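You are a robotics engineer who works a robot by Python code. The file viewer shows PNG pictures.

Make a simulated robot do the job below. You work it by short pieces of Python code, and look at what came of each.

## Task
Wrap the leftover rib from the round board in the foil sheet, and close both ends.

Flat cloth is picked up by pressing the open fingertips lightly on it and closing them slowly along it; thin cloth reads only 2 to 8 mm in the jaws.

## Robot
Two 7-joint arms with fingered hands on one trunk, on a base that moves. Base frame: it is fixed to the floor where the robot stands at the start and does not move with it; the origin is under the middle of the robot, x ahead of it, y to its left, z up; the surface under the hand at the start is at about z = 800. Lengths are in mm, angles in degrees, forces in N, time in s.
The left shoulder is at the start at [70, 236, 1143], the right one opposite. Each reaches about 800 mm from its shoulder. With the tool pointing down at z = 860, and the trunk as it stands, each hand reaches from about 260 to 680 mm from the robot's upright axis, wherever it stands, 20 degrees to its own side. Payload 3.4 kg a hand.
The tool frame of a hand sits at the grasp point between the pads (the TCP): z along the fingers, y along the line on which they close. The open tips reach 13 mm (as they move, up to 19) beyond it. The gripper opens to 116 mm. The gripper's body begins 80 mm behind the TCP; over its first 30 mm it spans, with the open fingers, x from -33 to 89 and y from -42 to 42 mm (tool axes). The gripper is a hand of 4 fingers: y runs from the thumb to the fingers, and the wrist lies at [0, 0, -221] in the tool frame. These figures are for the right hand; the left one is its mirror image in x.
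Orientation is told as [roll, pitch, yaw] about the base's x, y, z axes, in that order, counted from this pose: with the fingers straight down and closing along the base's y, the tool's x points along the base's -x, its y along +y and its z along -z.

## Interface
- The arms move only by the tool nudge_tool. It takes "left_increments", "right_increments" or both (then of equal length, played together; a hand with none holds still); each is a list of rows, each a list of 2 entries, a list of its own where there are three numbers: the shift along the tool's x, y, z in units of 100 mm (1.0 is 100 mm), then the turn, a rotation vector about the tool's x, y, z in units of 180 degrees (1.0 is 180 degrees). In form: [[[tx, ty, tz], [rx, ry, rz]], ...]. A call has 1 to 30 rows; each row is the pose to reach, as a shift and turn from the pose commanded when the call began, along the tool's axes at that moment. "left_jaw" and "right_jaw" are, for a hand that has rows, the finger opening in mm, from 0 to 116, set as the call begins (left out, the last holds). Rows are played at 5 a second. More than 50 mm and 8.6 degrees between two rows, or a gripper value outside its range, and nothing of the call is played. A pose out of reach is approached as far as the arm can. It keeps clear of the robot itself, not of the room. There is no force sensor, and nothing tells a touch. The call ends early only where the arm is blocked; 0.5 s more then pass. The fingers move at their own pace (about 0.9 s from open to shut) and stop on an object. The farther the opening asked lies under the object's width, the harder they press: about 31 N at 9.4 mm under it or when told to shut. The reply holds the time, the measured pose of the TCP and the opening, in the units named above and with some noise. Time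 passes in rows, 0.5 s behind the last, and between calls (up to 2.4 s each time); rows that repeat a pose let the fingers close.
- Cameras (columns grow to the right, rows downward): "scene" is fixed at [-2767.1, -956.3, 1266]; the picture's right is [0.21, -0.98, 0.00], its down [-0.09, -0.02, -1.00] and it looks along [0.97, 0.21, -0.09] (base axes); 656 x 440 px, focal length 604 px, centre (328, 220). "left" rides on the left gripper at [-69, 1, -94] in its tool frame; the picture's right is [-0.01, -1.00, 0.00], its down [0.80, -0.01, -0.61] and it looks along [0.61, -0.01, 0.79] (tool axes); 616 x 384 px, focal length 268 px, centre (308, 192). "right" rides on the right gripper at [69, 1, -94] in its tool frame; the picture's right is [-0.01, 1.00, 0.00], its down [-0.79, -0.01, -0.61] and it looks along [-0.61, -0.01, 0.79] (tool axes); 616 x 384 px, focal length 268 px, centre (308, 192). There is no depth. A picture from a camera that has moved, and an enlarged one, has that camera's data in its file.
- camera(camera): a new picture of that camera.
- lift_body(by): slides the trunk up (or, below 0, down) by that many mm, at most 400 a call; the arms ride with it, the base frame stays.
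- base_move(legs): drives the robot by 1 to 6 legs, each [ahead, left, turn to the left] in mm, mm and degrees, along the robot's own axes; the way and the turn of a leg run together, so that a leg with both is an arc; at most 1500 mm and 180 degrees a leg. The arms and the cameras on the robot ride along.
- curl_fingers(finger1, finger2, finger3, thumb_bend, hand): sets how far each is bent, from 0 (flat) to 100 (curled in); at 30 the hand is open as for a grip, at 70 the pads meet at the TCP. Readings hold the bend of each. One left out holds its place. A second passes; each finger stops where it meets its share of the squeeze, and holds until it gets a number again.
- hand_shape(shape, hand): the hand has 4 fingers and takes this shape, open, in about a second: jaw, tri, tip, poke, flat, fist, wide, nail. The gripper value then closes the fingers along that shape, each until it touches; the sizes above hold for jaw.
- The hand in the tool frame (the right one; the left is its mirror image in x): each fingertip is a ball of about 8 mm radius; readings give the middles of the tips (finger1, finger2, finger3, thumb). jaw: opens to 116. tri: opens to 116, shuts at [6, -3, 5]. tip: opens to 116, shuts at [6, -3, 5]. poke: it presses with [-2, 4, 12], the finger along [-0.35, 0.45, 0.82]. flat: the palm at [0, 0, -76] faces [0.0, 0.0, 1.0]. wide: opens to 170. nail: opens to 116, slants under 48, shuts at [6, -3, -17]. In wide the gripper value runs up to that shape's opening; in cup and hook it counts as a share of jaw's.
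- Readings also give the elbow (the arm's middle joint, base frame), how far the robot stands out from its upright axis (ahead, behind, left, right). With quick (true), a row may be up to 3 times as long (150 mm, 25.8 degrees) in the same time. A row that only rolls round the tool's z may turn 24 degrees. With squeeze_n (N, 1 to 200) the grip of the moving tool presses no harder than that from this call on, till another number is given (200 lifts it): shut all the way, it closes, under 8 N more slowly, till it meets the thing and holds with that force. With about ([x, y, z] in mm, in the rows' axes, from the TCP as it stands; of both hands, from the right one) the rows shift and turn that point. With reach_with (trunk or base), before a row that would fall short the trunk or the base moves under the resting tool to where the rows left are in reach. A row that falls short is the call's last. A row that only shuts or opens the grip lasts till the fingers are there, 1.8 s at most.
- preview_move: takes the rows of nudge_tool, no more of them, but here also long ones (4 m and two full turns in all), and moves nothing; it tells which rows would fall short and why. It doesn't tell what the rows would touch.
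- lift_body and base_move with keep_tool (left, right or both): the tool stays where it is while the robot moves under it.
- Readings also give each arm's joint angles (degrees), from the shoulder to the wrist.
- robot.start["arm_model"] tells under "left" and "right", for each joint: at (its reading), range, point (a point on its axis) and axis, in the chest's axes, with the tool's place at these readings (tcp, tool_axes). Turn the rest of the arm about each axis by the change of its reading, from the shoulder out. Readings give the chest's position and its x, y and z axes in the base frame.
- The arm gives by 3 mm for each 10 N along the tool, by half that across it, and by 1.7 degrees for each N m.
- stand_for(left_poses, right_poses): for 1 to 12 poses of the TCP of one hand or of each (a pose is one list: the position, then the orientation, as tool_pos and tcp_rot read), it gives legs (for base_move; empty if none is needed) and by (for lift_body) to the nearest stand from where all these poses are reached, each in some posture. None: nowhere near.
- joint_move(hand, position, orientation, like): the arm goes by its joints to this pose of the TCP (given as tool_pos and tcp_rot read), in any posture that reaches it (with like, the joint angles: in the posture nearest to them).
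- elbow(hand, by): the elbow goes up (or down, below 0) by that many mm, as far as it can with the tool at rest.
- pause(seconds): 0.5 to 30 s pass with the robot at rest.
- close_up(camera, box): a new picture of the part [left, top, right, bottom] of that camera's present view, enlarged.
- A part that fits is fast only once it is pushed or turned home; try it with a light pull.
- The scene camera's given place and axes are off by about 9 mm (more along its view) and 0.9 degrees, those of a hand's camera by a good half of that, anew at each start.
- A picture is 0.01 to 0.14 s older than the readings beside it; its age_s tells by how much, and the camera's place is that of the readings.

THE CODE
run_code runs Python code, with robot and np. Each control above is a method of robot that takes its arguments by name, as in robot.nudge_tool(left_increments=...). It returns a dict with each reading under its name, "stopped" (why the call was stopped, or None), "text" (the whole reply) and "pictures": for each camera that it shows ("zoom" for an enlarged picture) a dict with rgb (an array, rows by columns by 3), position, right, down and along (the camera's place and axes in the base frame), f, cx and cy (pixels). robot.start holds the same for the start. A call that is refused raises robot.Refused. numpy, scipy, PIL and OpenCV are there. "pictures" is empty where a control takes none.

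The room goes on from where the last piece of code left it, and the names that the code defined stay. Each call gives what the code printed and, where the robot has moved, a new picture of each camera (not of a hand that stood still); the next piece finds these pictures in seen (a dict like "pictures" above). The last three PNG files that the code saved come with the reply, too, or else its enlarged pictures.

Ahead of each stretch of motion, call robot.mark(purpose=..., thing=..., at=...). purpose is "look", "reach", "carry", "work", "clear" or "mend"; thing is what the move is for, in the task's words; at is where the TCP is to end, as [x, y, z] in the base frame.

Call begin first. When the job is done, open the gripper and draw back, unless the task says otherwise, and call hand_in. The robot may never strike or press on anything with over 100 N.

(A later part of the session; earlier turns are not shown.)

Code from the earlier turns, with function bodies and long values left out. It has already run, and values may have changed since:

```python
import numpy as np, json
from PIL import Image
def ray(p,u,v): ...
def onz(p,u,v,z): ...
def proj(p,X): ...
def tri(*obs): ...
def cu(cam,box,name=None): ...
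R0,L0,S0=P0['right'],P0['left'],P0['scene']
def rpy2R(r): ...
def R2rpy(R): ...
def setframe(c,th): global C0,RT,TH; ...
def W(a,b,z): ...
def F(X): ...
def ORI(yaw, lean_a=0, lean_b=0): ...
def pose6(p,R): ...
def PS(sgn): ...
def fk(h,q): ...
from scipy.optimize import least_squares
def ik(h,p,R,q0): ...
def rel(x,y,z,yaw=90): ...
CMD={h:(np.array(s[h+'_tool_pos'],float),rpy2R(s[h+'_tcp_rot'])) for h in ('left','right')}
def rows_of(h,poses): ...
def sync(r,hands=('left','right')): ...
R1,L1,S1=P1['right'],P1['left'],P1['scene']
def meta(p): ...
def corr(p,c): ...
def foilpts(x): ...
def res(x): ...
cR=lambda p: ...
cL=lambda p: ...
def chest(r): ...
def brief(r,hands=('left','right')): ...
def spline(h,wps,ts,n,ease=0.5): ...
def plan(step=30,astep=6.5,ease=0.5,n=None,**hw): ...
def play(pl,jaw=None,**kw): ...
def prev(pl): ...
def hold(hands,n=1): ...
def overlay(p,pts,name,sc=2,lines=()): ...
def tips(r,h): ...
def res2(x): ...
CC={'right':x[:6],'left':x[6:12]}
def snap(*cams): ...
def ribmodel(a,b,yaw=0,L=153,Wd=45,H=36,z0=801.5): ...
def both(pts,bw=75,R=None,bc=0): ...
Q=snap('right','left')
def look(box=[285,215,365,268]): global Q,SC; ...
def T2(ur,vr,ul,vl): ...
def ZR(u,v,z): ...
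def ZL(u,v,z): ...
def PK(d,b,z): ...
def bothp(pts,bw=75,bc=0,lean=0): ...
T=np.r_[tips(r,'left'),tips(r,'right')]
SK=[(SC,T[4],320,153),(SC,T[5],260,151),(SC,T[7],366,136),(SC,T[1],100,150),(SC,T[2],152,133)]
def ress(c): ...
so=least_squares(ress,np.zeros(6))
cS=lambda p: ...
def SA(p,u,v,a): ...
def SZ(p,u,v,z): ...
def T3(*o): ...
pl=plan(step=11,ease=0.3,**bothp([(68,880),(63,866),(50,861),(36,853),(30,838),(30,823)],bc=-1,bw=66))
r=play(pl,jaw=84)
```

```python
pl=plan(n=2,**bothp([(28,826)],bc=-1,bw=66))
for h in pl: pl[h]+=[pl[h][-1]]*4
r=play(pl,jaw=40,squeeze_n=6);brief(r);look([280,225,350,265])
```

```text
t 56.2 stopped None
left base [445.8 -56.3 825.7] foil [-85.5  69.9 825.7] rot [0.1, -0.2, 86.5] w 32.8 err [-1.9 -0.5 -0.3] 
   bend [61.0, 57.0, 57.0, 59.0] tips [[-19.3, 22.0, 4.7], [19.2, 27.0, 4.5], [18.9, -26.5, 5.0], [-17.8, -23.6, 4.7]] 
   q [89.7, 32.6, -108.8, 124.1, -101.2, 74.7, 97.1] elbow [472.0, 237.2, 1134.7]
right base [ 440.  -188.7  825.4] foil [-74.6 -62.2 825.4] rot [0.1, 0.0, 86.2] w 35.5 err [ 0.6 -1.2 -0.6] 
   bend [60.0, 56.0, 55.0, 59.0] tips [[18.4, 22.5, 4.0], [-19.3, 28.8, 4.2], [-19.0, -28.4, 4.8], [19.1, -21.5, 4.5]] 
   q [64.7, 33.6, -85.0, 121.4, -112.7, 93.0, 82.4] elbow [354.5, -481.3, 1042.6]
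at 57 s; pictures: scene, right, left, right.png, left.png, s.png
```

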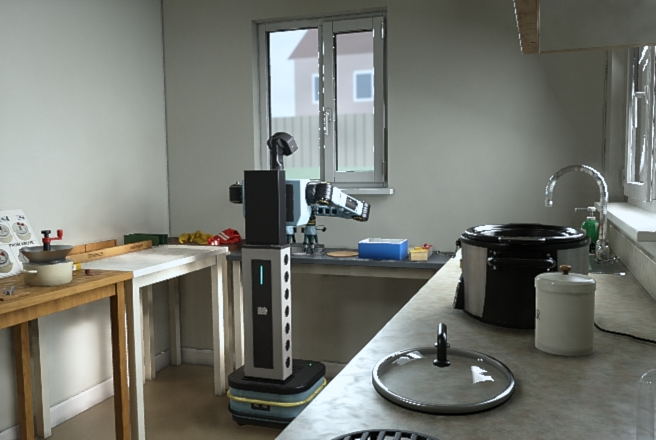

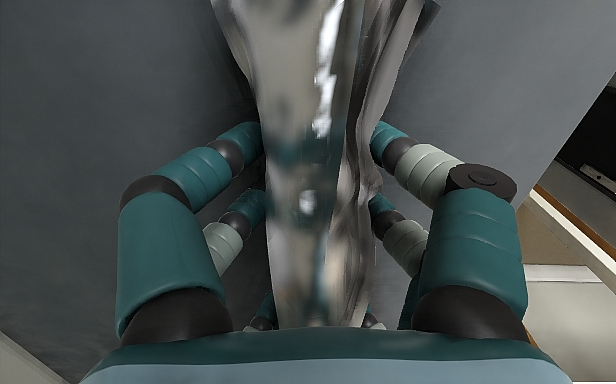

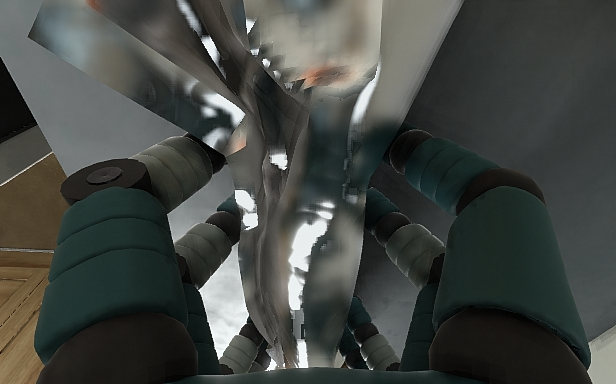

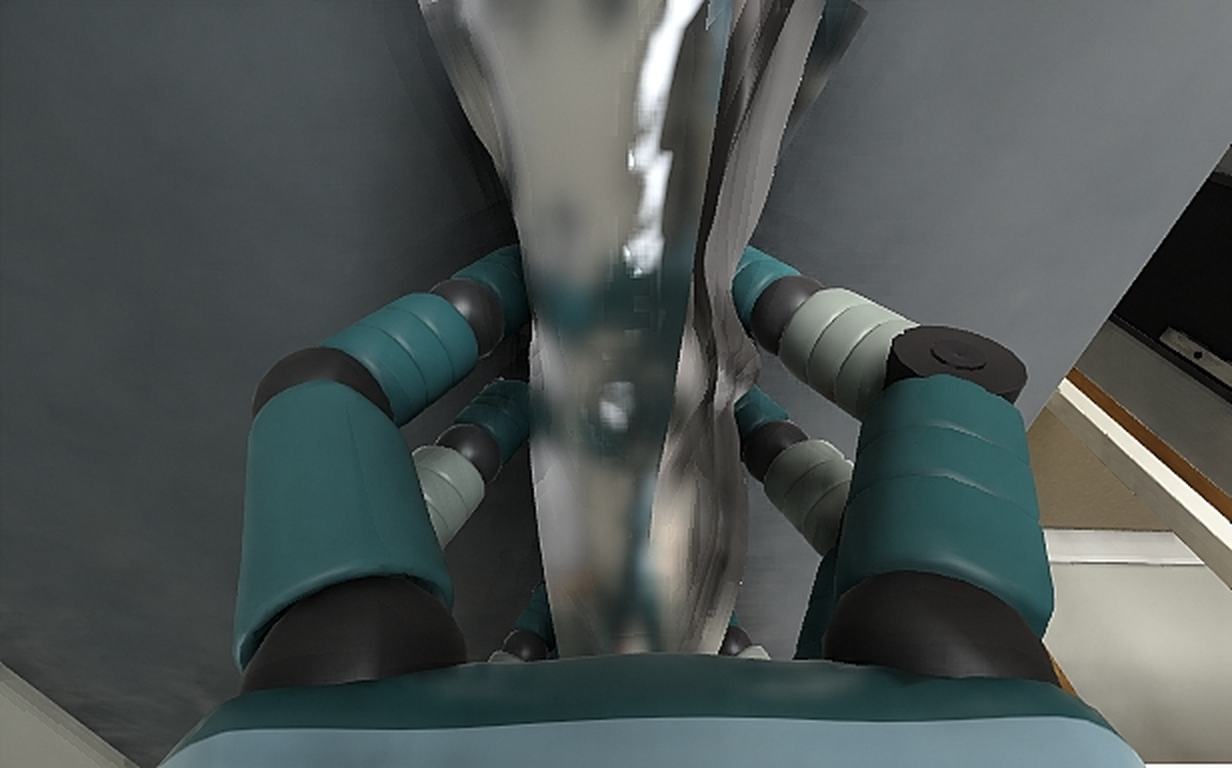

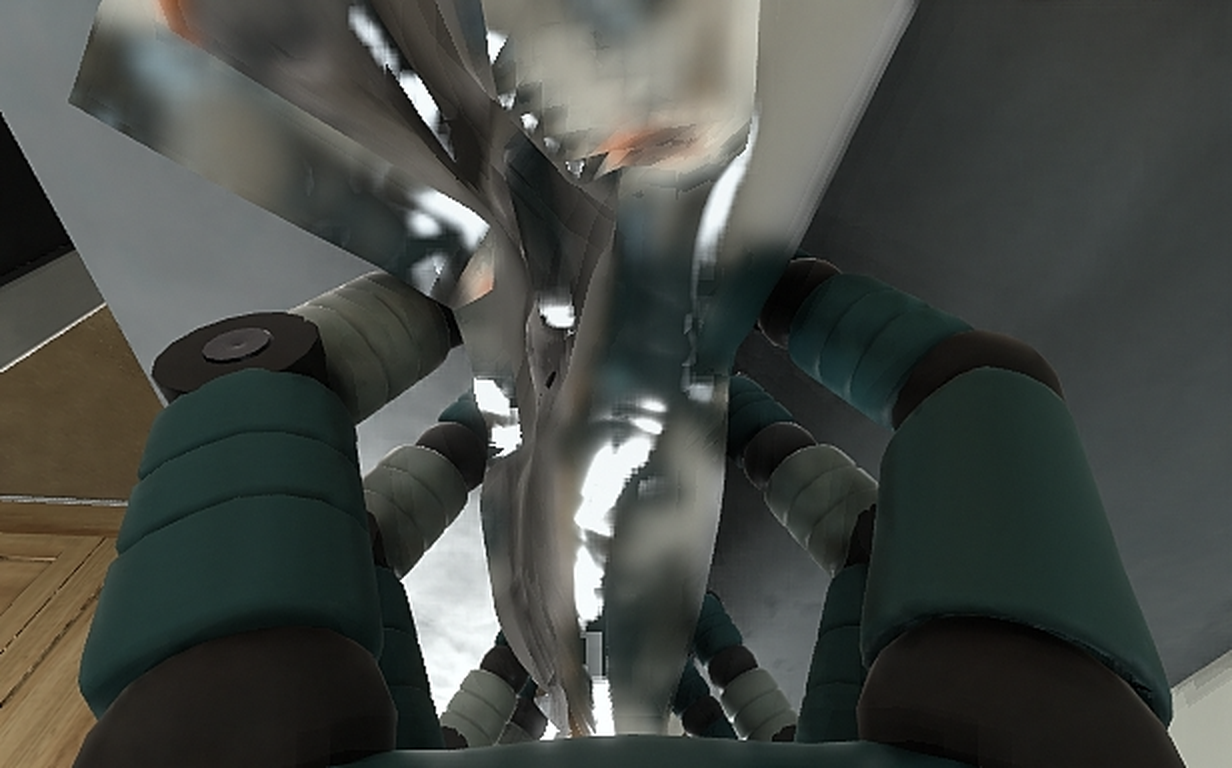

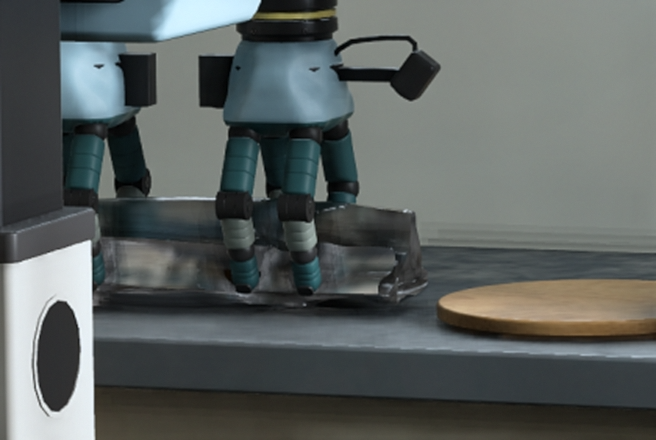

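```python
PC=np.array([-80.,5.]);PY=4.3
def ends(pts,yaw=90):
    # pts: (d, bl, br, z)
    return {'left':[(PK(d,bl,z),ORI(yaw+PY)) for d,bl,br,z in pts],'right':[(PK(d,-br,z),ORI(yaw+PY)) for d,bl,br,z in pts]}
pl=plan(n=5,ease=0.3,**ends([(-7,64,66,840),(-5,62,63,872),(0,60,60,890)]))
for h in pl: pl[h]=[CMD[h]]*2+pl[h]
print(prev(pl))
r=play(pl,jaw=96);brief(r);look([280,225,350,265])
```

```text
every row is in reach
left fingertips at the last pose, as now bent (base frame): [[418.0, -41.0, 885.0], [416.0, -79.0, 885.0], [472.0, -82.0, 886.0], [474.0, -45.0, 885.0]]
right fingertips at the last pose, as now bent (base frame): [[412.0, -199.0, 885.0], [412.0, -161.0, 886.0], [470.0, -164.0, 885.0], [466.0, -202.0, 885.0]]
t 59.6 stopped None
left base [445.  -62.4 889.5] foil [-85.5  63.7 889.5] rot [0.1, -0.1, 86.9] w 95.8 err [-1.2 -1.  -0.5] 
   bend [37.0, 37.0, 37.0, 37.0] tips [[-19.0, 55.6, 5.3], [19.3, 56.0, 5.4], [18.4, -55.1, 4.2], [-17.7, -56.3, 5.0]] 
   q [95.3, 33.2, -101.2, 126.7, -91.4, 80.8, 97.6] elbow [468.1, 238.0, 1163.5]
right base [ 440.  -182.   890.9] foil [-75.5 -55.5 890.9] rot [0.1, 0.0, 87.2] w 95.8 err [-0.1 -0.7  0.9] 
   bend [37.0, 37.0, 37.0, 37.0] tips [[18.3, 56.1, 4.6], [-19.2, 56.2, 4.2], [-19.1, -56.5, 5.0], [19.8, -55.5, 5.5]] 
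   q [70.3, 32.0, -78.4, 124.0, -103.4, 99.9, 84.4] elbow [365.3, -473.6, 1065.6]
at 60 s; pictures: scene, right, left, right.png, left.png, s.png
```

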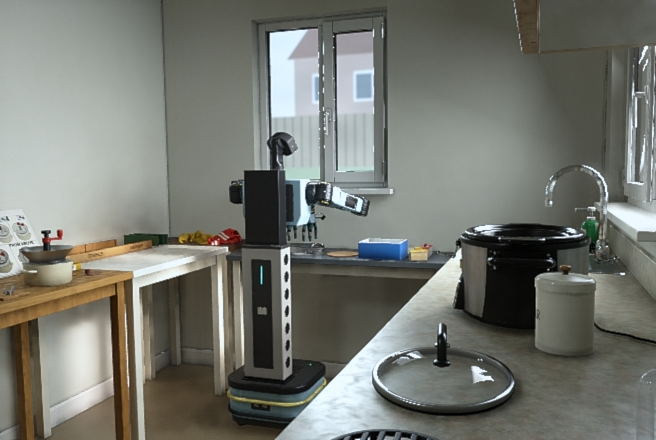

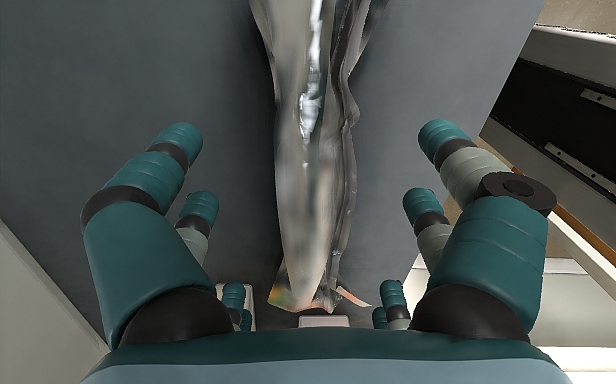

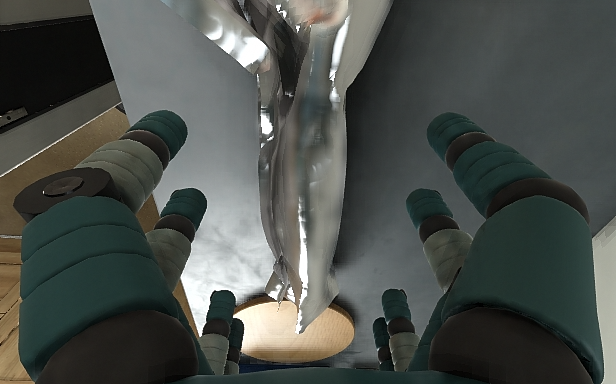

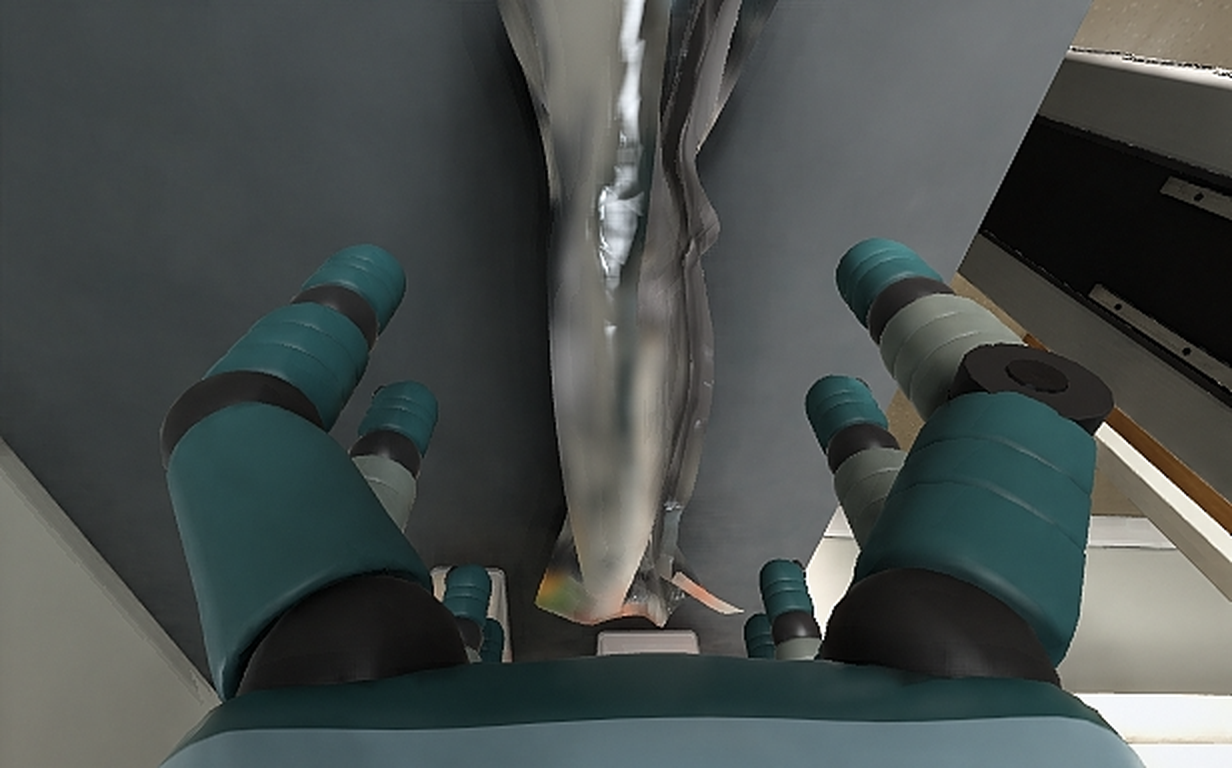

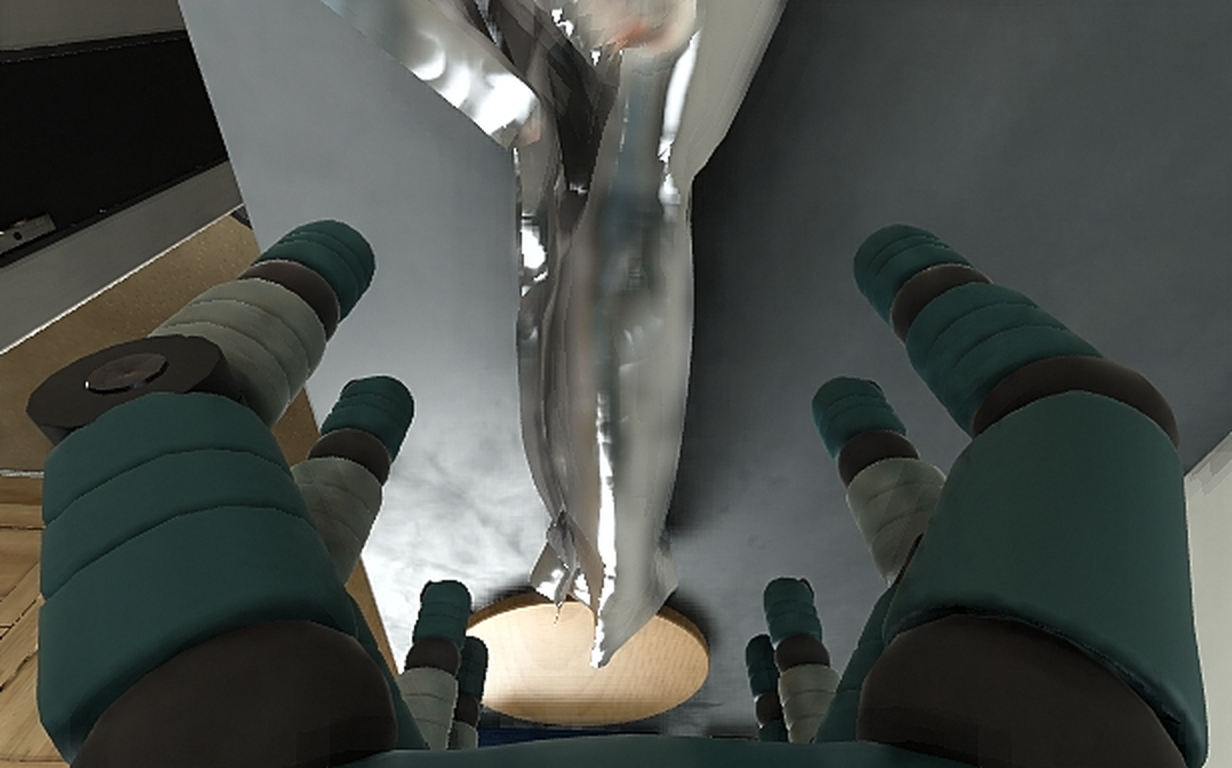

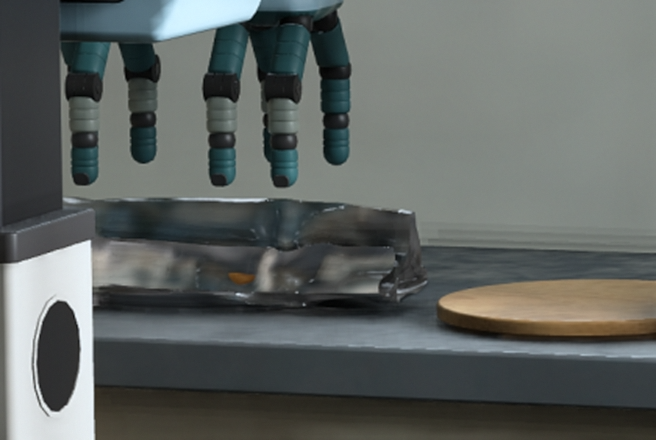

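```python
print('apex',T3(('l',597,664),('s',413,212)),[ZR(u,v,863) for u,v in [(630,30),(612,230),(610,420),(605,590)]],[ZL(u,v,863) for u,v in [(640,80),(625,300),(605,470)]])
pl=plan(n=4,ease=0.3,**ends([(1,60,60,884)]))
pl2=None
r=play(pl,jaw=2,squeeze_n=4)
pl=plan(step=9,ease=0.3,**ends([(0,60,60,861),(0,85,82,860),(0,124,120,864)]))
r=play(pl);brief(r);look([280,225,350,265])
```

```text
apex (array([ -79.8, -139.9,  858.5]), array([0.5, 0.5])) [array([ -71.2, -118.9,  863. ]), array([-70.7, -77.4, 863. ]), array([-74.7, -15. , 863. ]), array([-79.5,  82.1, 863. ])] [array([-88. , 111.8, 863. ]), array([-86.1,  62.6, 863. ]), array([-86.5,   0.4, 863. ])]
t 63.7 stopped None
left base [447.8   3.2 864.8] foil [-91.  129.2 864.8] rot [0.1, -0.1, 86.9] w 0.0 err [-1.6  0.7  0.8] 
   bend [69.0, 70.0, 70.0, 70.0] tips [[-19.3, 8.0, 7.1], [19.0, 5.6, 5.7], [19.0, -5.6, 5.8], [-17.8, -3.9, 5.9]] 
   q [93.6, 48.1, -106.1, 133.8, -97.6, 78.7, 90.6] elbow [435.7, 298.1, 1150.6]
right base [ 438.2 -241.6  864.3] foil [ -69.8 -114.9  864.3] rot [0.1, -0.1, 87.2] w 0.2 err [ 1.2 -0.4  0.3] 
   bend [68.0, 69.0, 69.0, 70.0] tips [[19.5, 9.2, 6.8], [-18.0, 6.8, 6.7], [-19.2, -8.9, 6.6], [19.1, -6.1, 5.6]] 
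   q [67.0, 45.5, -79.4, 128.5, -106.3, 95.0, 76.1] elbow [323.4, -523.3, 1067.5]
at 65 s; pictures: scene, right, left, right.png, left.png, s.png
```

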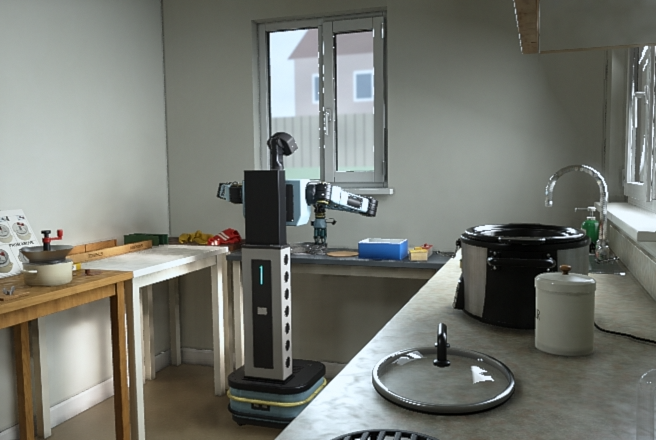

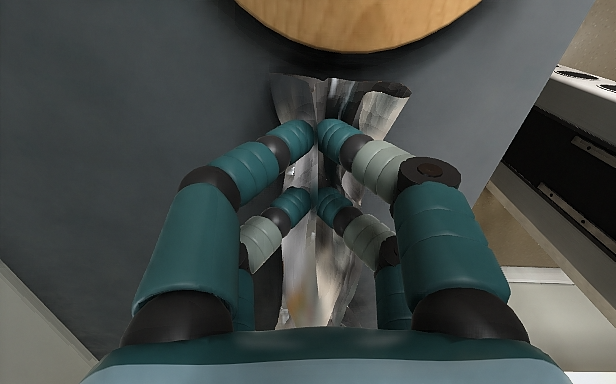

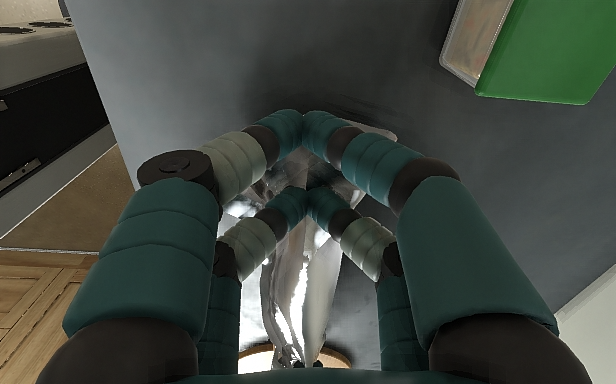

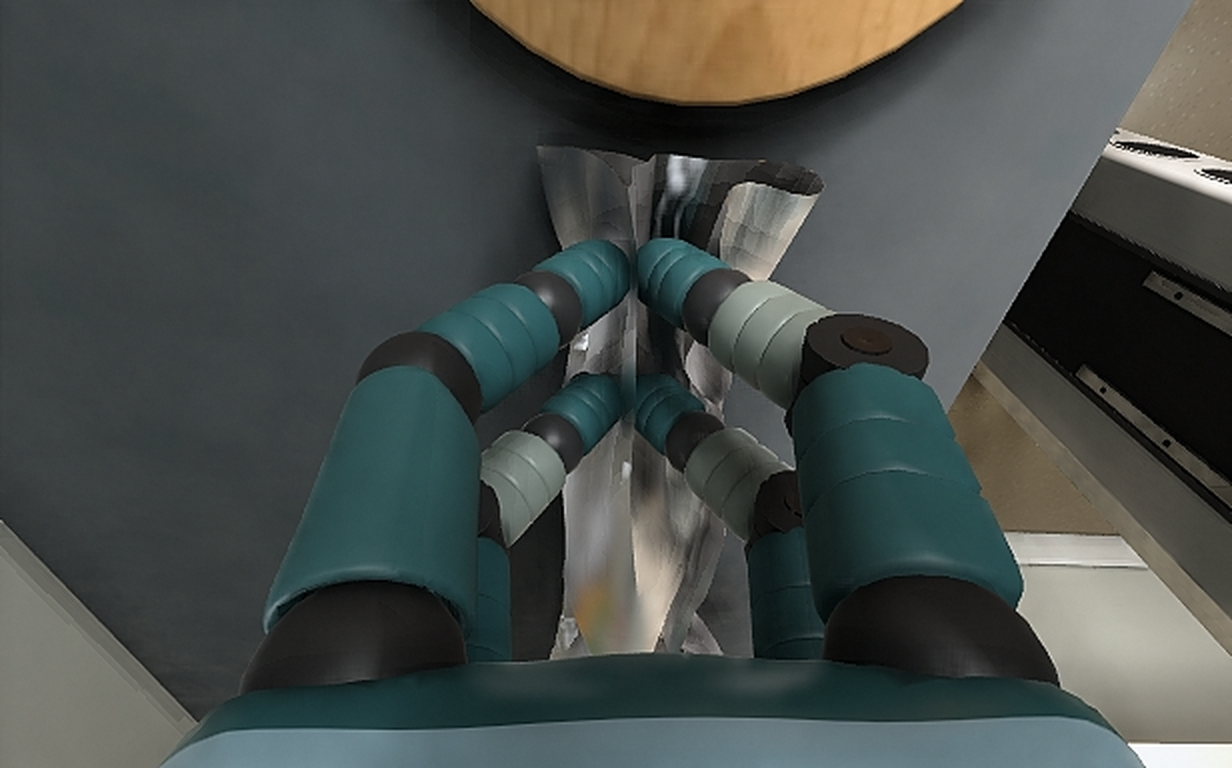

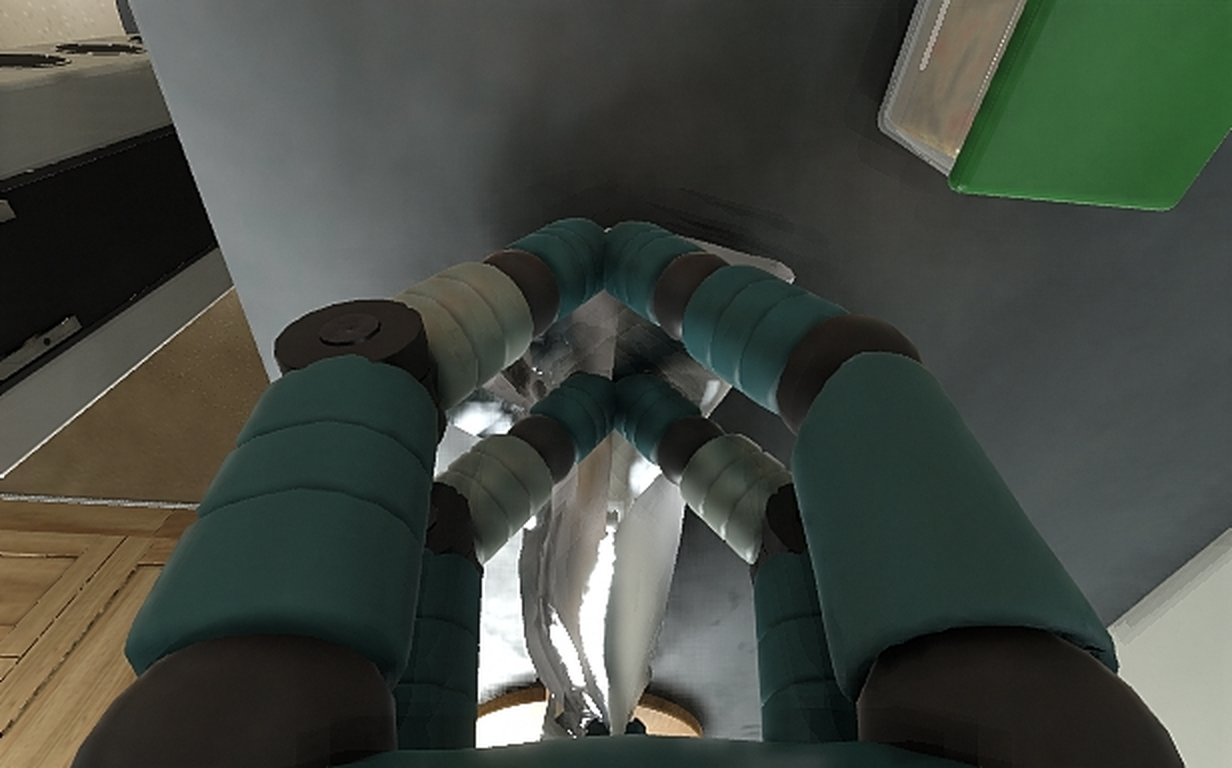

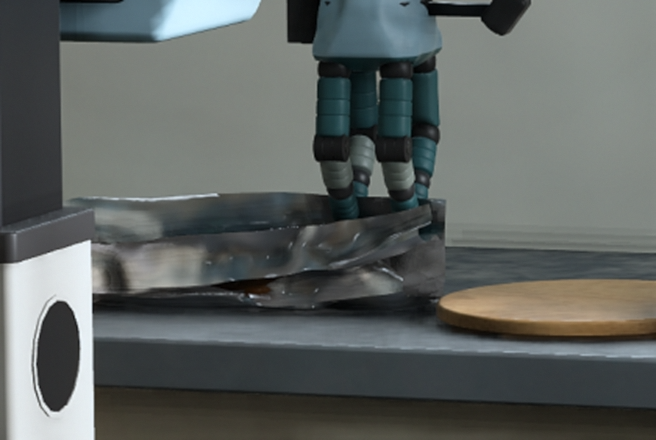

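```python
sA=cu('scene',[288,236,332,258],'sA.png')
u1=cu('right',[230,50,430,200],'u1.png')
u2=cu('left',[200,95,420,260],'u2.png')
for z in (802,820,850): print(z,[ZR(u,v,z) for u,v in [(538,146),(650,157),(760,160),(825,185),(730,190)]],[ZL(u,v,z) for u,v in [(795,275),(690,238),(605,228),(705,415)]])
print('board',ZR(715,105,810))
print([SA(SC,u,v,-75) for u,v in [(445,200),(445,295),(290,192),(100,200)]],SA(SC,245,288,-100))
```

```text
802 [array([ -44.2, -146.3,  802. ]), array([ -76.5, -145.6,  802. ]), array([-108.6, -147.1,  802. ]), array([-129.9, -141.4,  802. ]), array([-101.6, -137.9,  802. ])] [array([-34.1, 121.4, 802. ]), array([-69.8, 130.9, 802. ]), array([-95.9, 131.9, 802. ]), array([-51.9,  61. , 802. ])]
820 [array([ -46. , -150.8,  820. ]), array([ -74.7, -150.2,  820. ]), array([-103.3, -151.6,  820. ]), array([-122.3, -146.5,  820. ]), array([ -97.1, -143.4,  820. ])] [array([-41.7, 129.6, 820. ]), array([-73.3, 138. , 820. ]), array([-96.4, 138.9, 820. ]), array([-57.4,  76.1, 820. ])]
850 [array([ -49. , -158.5,  850. ]), array([ -71.8, -158. ,  850. ]), array([ -94.4, -159. ,  850. ]), array([-109.5, -155. ,  850. ]), array([ -89.5, -152.6,  850. ])] [array([-54.4, 143.2, 850. ]), array([-79.2, 149.7, 850. ]), array([-97.3, 150.5, 850. ]), array([-66.7, 101.2, 850. ])]
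board [ -91.2 -161.8  810. ]
[array([ -75. , -157.8,  864.9]), array([ -75. , -156.8,  809.3]), array([-75. , -61.8, 867.4]), array([-75. ,  58.6, 859.9])] [-100.   -42.   813.6]
at 67 s; pictures: sA.png, u1.png, u2.png
```

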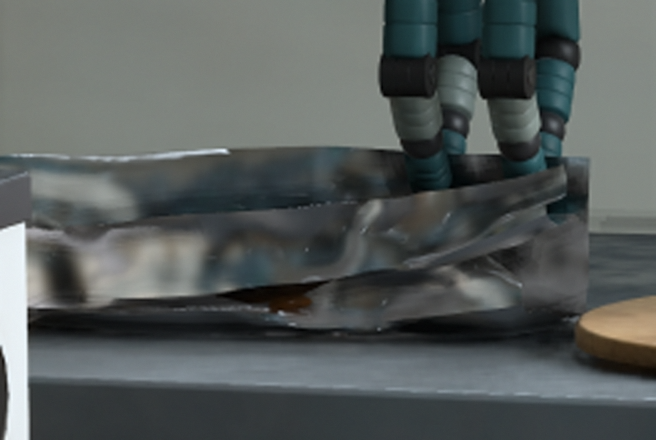

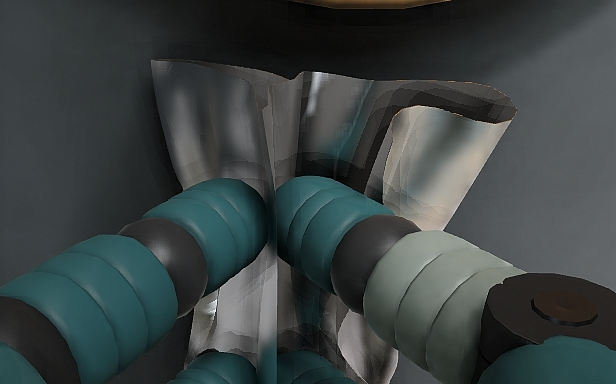

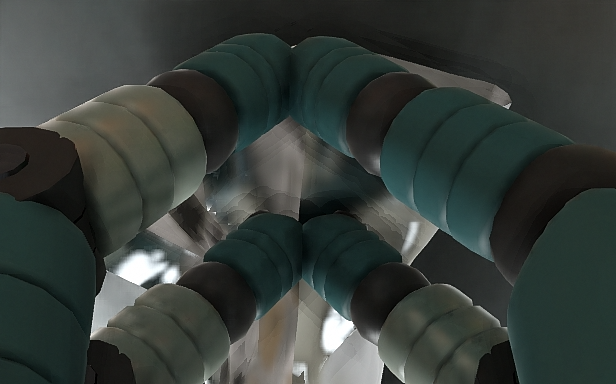

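```python
def TT(*o):
    X,e=tri(*o);return F(X),np.round(e,1)
print('gravy top near-right',TT((cL(L0),496/2,127/2),(cL(L1),184,158)))
print('gravy top near-left',TT((cL(L0),434/2,123/2),(cL(L1),159,160)))
print('gravy bottom',F(onz(cL(L1),192,143,800)),F(onz(cL(L1),180,104,800)),F(onz(cL(L0),507/2,100/2,800)))
print('green top near-right',TT((cL(Q['left']),950/2,188/2),(cL(L1),208,70)),TT((cL(Q['left']),1172/2,210/2),(cL(L1),203,25)))
print('green bottom',ZL(880,125,800),F(onz(cL(L1),218,58,800)))
print('board',[ZR(u,v,810) for u,v in [(472,0),(600,85),(715,105),(850,75),(963,0)]])
```

```text
gravy top near-right (array([-156.6,  231.6,  849. ]), array([0.9, 0.9]))
gravy top near-left (array([-158.6,  269.4,  852.2]), array([1.3, 1.3]))
gravy bottom [-155.   235.7  800. ] [-87.9 237.4 800. ] [-150.2  231.3  800. ]
green top near-right (array([-27.3, 165.5, 849.4]), array([1.6, 1.6])) (array([ 22.4, 163. , 847.5]), array([0.2, 0.2]))
green bottom [-23.  166.3 800. ] [-22.  165.8 800. ]
board [array([ -30. , -179.5,  810. ]), array([ -60.9, -164.2,  810. ]), array([ -91.2, -161.8,  810. ]), array([-124.2, -171.1,  810. ]), array([-145.8, -188.3,  810. ])]
at 67 s; pictures: none, as the robot has not moved
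```

```python
robot.mark(purpose='work',thing='close both ends of the foil: press them flat',at=PK(-8,-112,817).tolist())
r=play(plan(n=3,ease=0.3,**ends([(0,138,106,864)])))
pl=plan(n=5,ease=0.2,**ends([(0,134,112,882),(12,130,118,886),(22,126,122,876)]))
for h in pl: pl[h]=[CMD[h]]+pl[h]
r=play(pl,jaw=14);brief(r);look([280,225,350,265])
```

```text
t 70.7 stopped None
left base [470.1   3.9 876.5] foil [-69.  132.7 876.5] rot [0.2, -0.1, 86.8] w 14.8 err [-1.4  0.5  0.5] 
   bend [65.0, 65.0, 65.0, 65.0] tips [[-19.7, 14.4, 5.4], [19.7, 15.0, 5.1], [18.6, -15.2, 5.1], [-18.2, -15.1, 4.7]] 
   q [96.3, 48.0, -105.8, 130.2, -93.9, 79.0, 86.5] elbow [434.3, 301.8, 1157.1]
right base [ 459.2 -245.3  876.5] foil [ -48.5 -115.9  876.5] rot [0.2, 0.0, 87.2] w 14.1 err [ 0.3 -1.   0.5] 
   bend [65.0, 65.0, 65.0, 65.0] tips [[19.0, 15.4, 4.9], [-18.9, 15.0, 5.0], [-19.2, -15.4, 5.2], [19.0, -15.8, 5.3]] 
   q [69.2, 44.2, -77.9, 124.3, -103.6, 96.1, 73.2] elbow [329.4, -521.3, 1074.0]
at 71 s; pictures: scene, right, left, right.png, left.png, s.png
```

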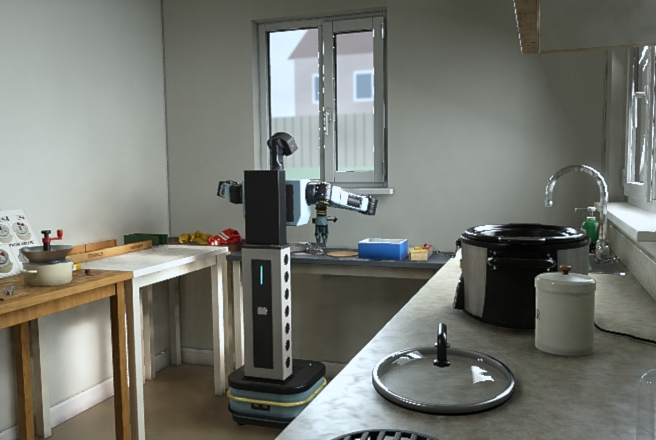

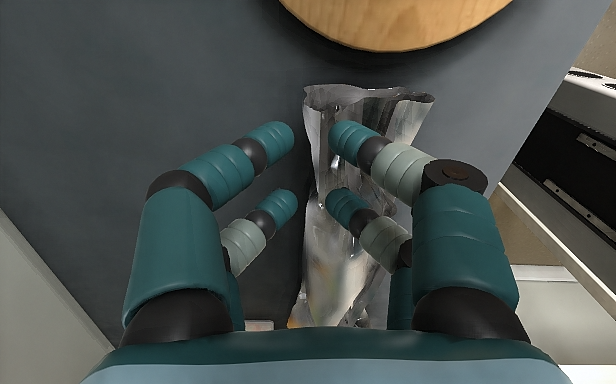

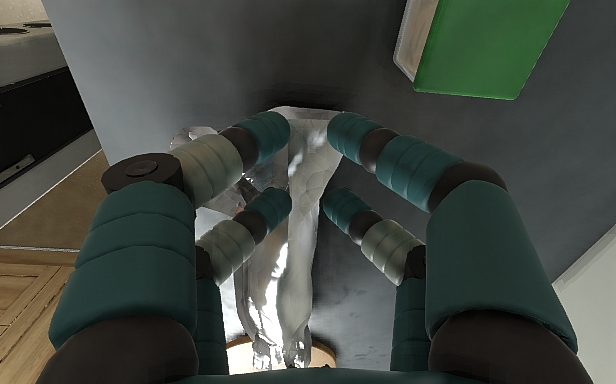

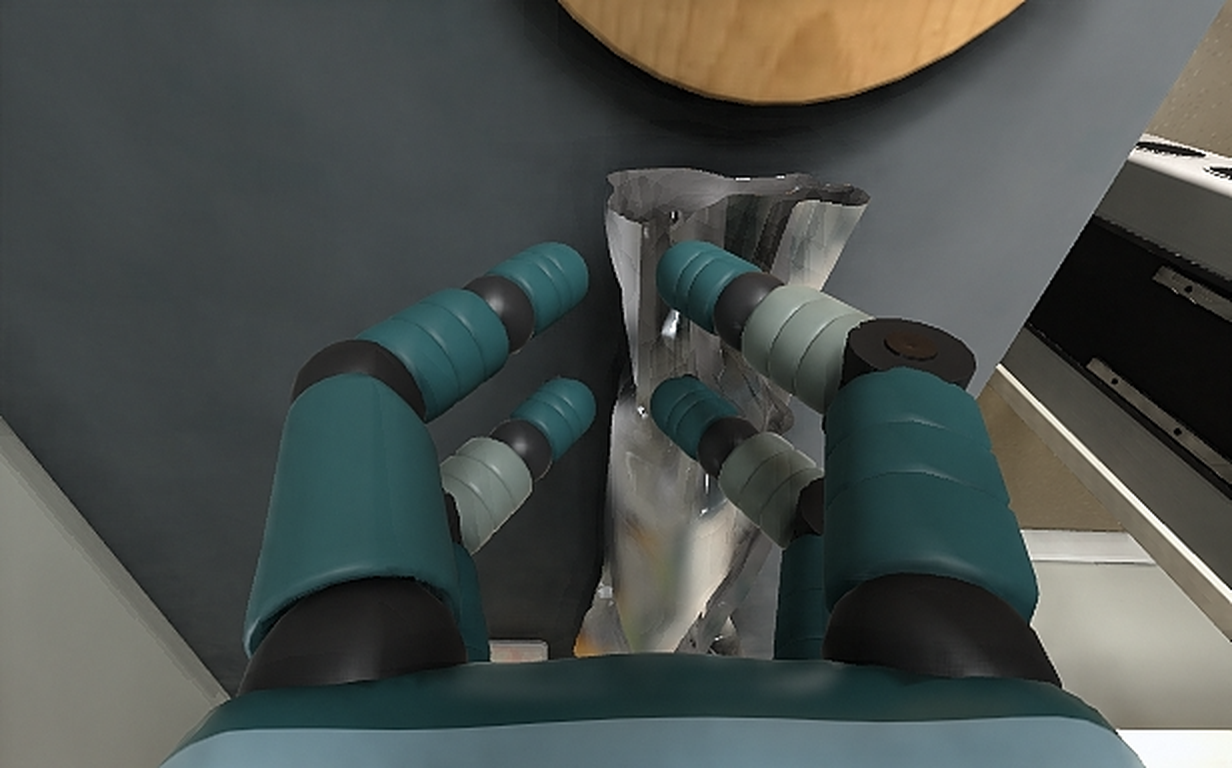

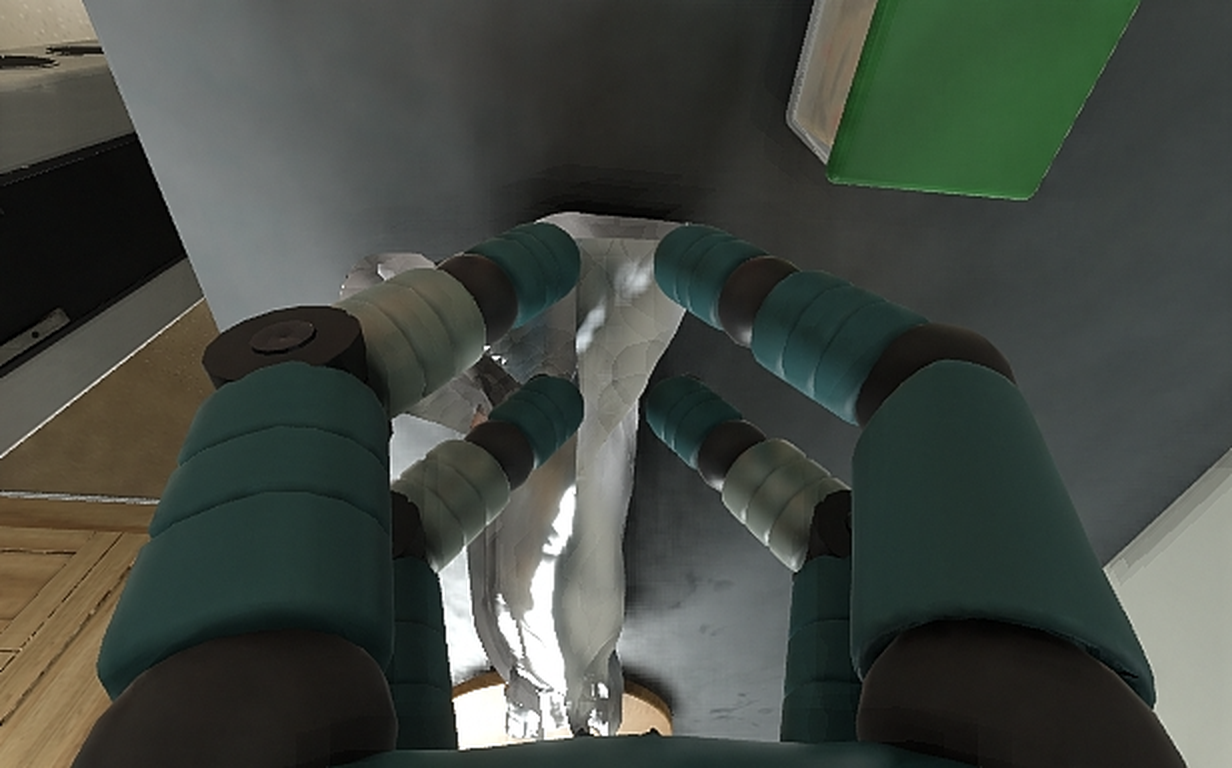

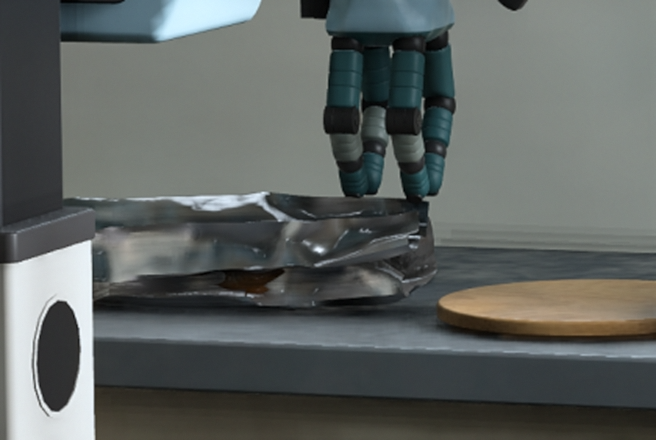

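```python
sA=cu('scene',[290,240,330,260],'sA.png')
Image.fromarray((255*(sA['rgb']/255.)**0.6).astype(np.uint8)).resize((1312,880),Image.LANCZOS).save('sA.png')
u1=cu('right',[280,70,460,200],'u1.png')
u2=cu('left',[150,90,380,290],'u2.png')
for z in (802,830,860): print(z,[ZR(u,v,z) for u,v in [(610,178),(640,222),(670,168),(740,178),(868,198),(790,205)]],[ZL(u,v,z) for u,v in [(560,212),(690,222),(345,275),(578,240),(577,430),(640,400)]])
```

```text
802 [array([ -44.3, -137.2,  802. ]), array([ -55.3, -123.5,  802. ]), array([ -63. , -141.6,  802. ]), array([ -85.9, -140.1,  802. ]), array([-129.6, -136.8,  802. ]), array([-104.4, -132.7,  802. ])] [array([-87.9, 134. , 802. ]), array([-46.1, 134.2, 802. ]), array([-160.2,  106.3,  802. ]), array([-81.8, 125.2, 802. ]), array([-78.5,  41.2, 802. ]), array([-53.8,  59.5, 802. ])]
830 [array([ -43.5, -145.5,  830. ]), array([ -52.8, -134. ,  830. ]), array([ -59.2, -149.2,  830. ]), array([ -78.5, -148. ,  830. ]), array([-115.2, -145.1,  830. ]), array([ -94. , -141.7,  830. ])] [array([-86.2, 144.1, 830. ]), array([-51.4, 144.3, 830. ]), array([-146.4,  121. ,  830. ]), array([-81.1, 136.8, 830. ]), array([-78.4,  66.8, 830. ]), array([-57.7,  82. , 830. ])]
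860 [array([ -42.6, -154.4,  860. ]), array([ -50. , -145.2,  860. ]), array([ -55.2, -157.4,  860. ]), array([ -70.5, -156.4,  860. ]), array([ -99.8, -154.1,  860. ]), array([ -82.9, -151.4,  860. ])] [array([-84.3, 155. , 860. ]), array([-57. , 155.1, 860. ]), array([-131.7,  136.8,  860. ]), array([-80.3, 149.2, 860. ]), array([-78.2,  94.2, 860. ]), array([-62. , 106.2, 860. ])]
at 71 s; pictures: sA.png, u1.png, u2.png
```

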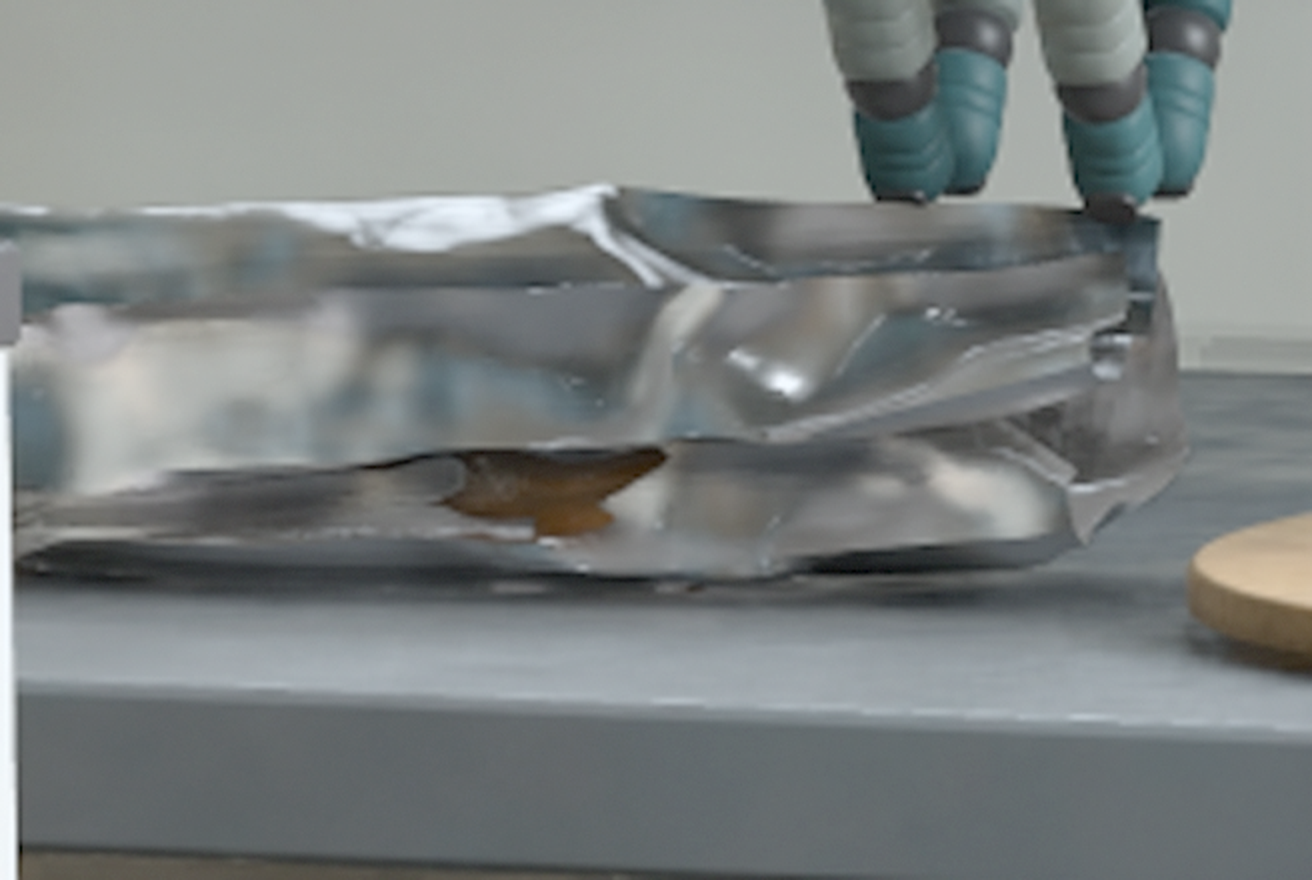

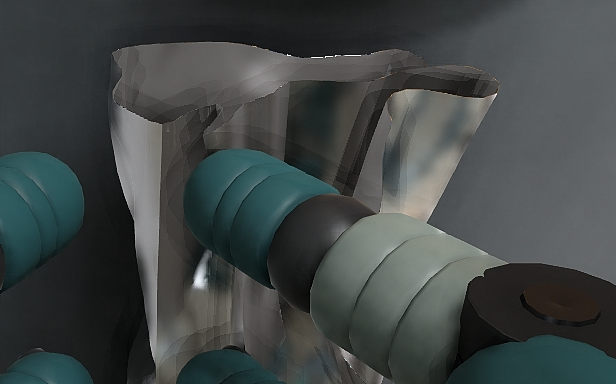

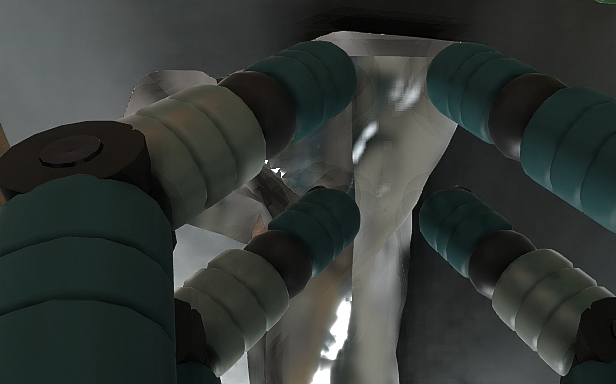

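```python
def ends2(pts,yaw=90):
    # pts: (dl, bl, dr, br, z)
    return {'left':[(PK(dl,bl,z),ORI(yaw+PY)) for dl,bl,dr,br,z in pts],'right':[(PK(dr,-br,z),ORI(yaw+PY)) for dl,bl,dr,br,z in pts]}
pl=plan(step=9,ease=0.3,**ends2([(32,122,36,123,879),(36,120,46,123,872),(24,117,30,121,856),(8,113,12,118,838)]))
print(len(pl['left']))
r=play(pl);brief(r);look([280,225,350,265])
```

```text
9
t 73.1 stopped None
left base [456.2  -8.5 837.8] foil [-81.2 118.6 837.8] rot [0.1, -0.1, 86.9] w 14.7 err [-0.6  0.4 -0.2] 
   bend [65.0, 65.0, 65.0, 65.0] tips [[-19.7, 14.4, 5.4], [18.4, 14.7, 3.5], [18.6, -15.2, 5.1], [-18.2, -15.1, 4.7]] 
   q [91.3, 44.1, -108.7, 129.5, -100.8, 75.9, 91.0] elbow [447.7, 285.3, 1140.5]
right base [ 450.7 -241.1  837.7] foil [ -57.5 -112.8  837.7] rot [0.1, 0.0, 87.1] w 14.1 err [ 1.6 -1.3 -0.3] 
   bend [65.0, 65.0, 65.0, 65.0] tips [[19.0, 15.4, 4.9], [-18.9, 15.0, 5.0], [-19.2, -15.4, 5.2], [19.0, -15.8, 5.3]] 
   q [65.0, 44.1, -81.6, 124.4, -109.9, 92.4, 74.0] elbow [323.7, -519.9, 1056.0]
at 73 s; pictures: scene, right, left, right.png, left.png, s.png
```

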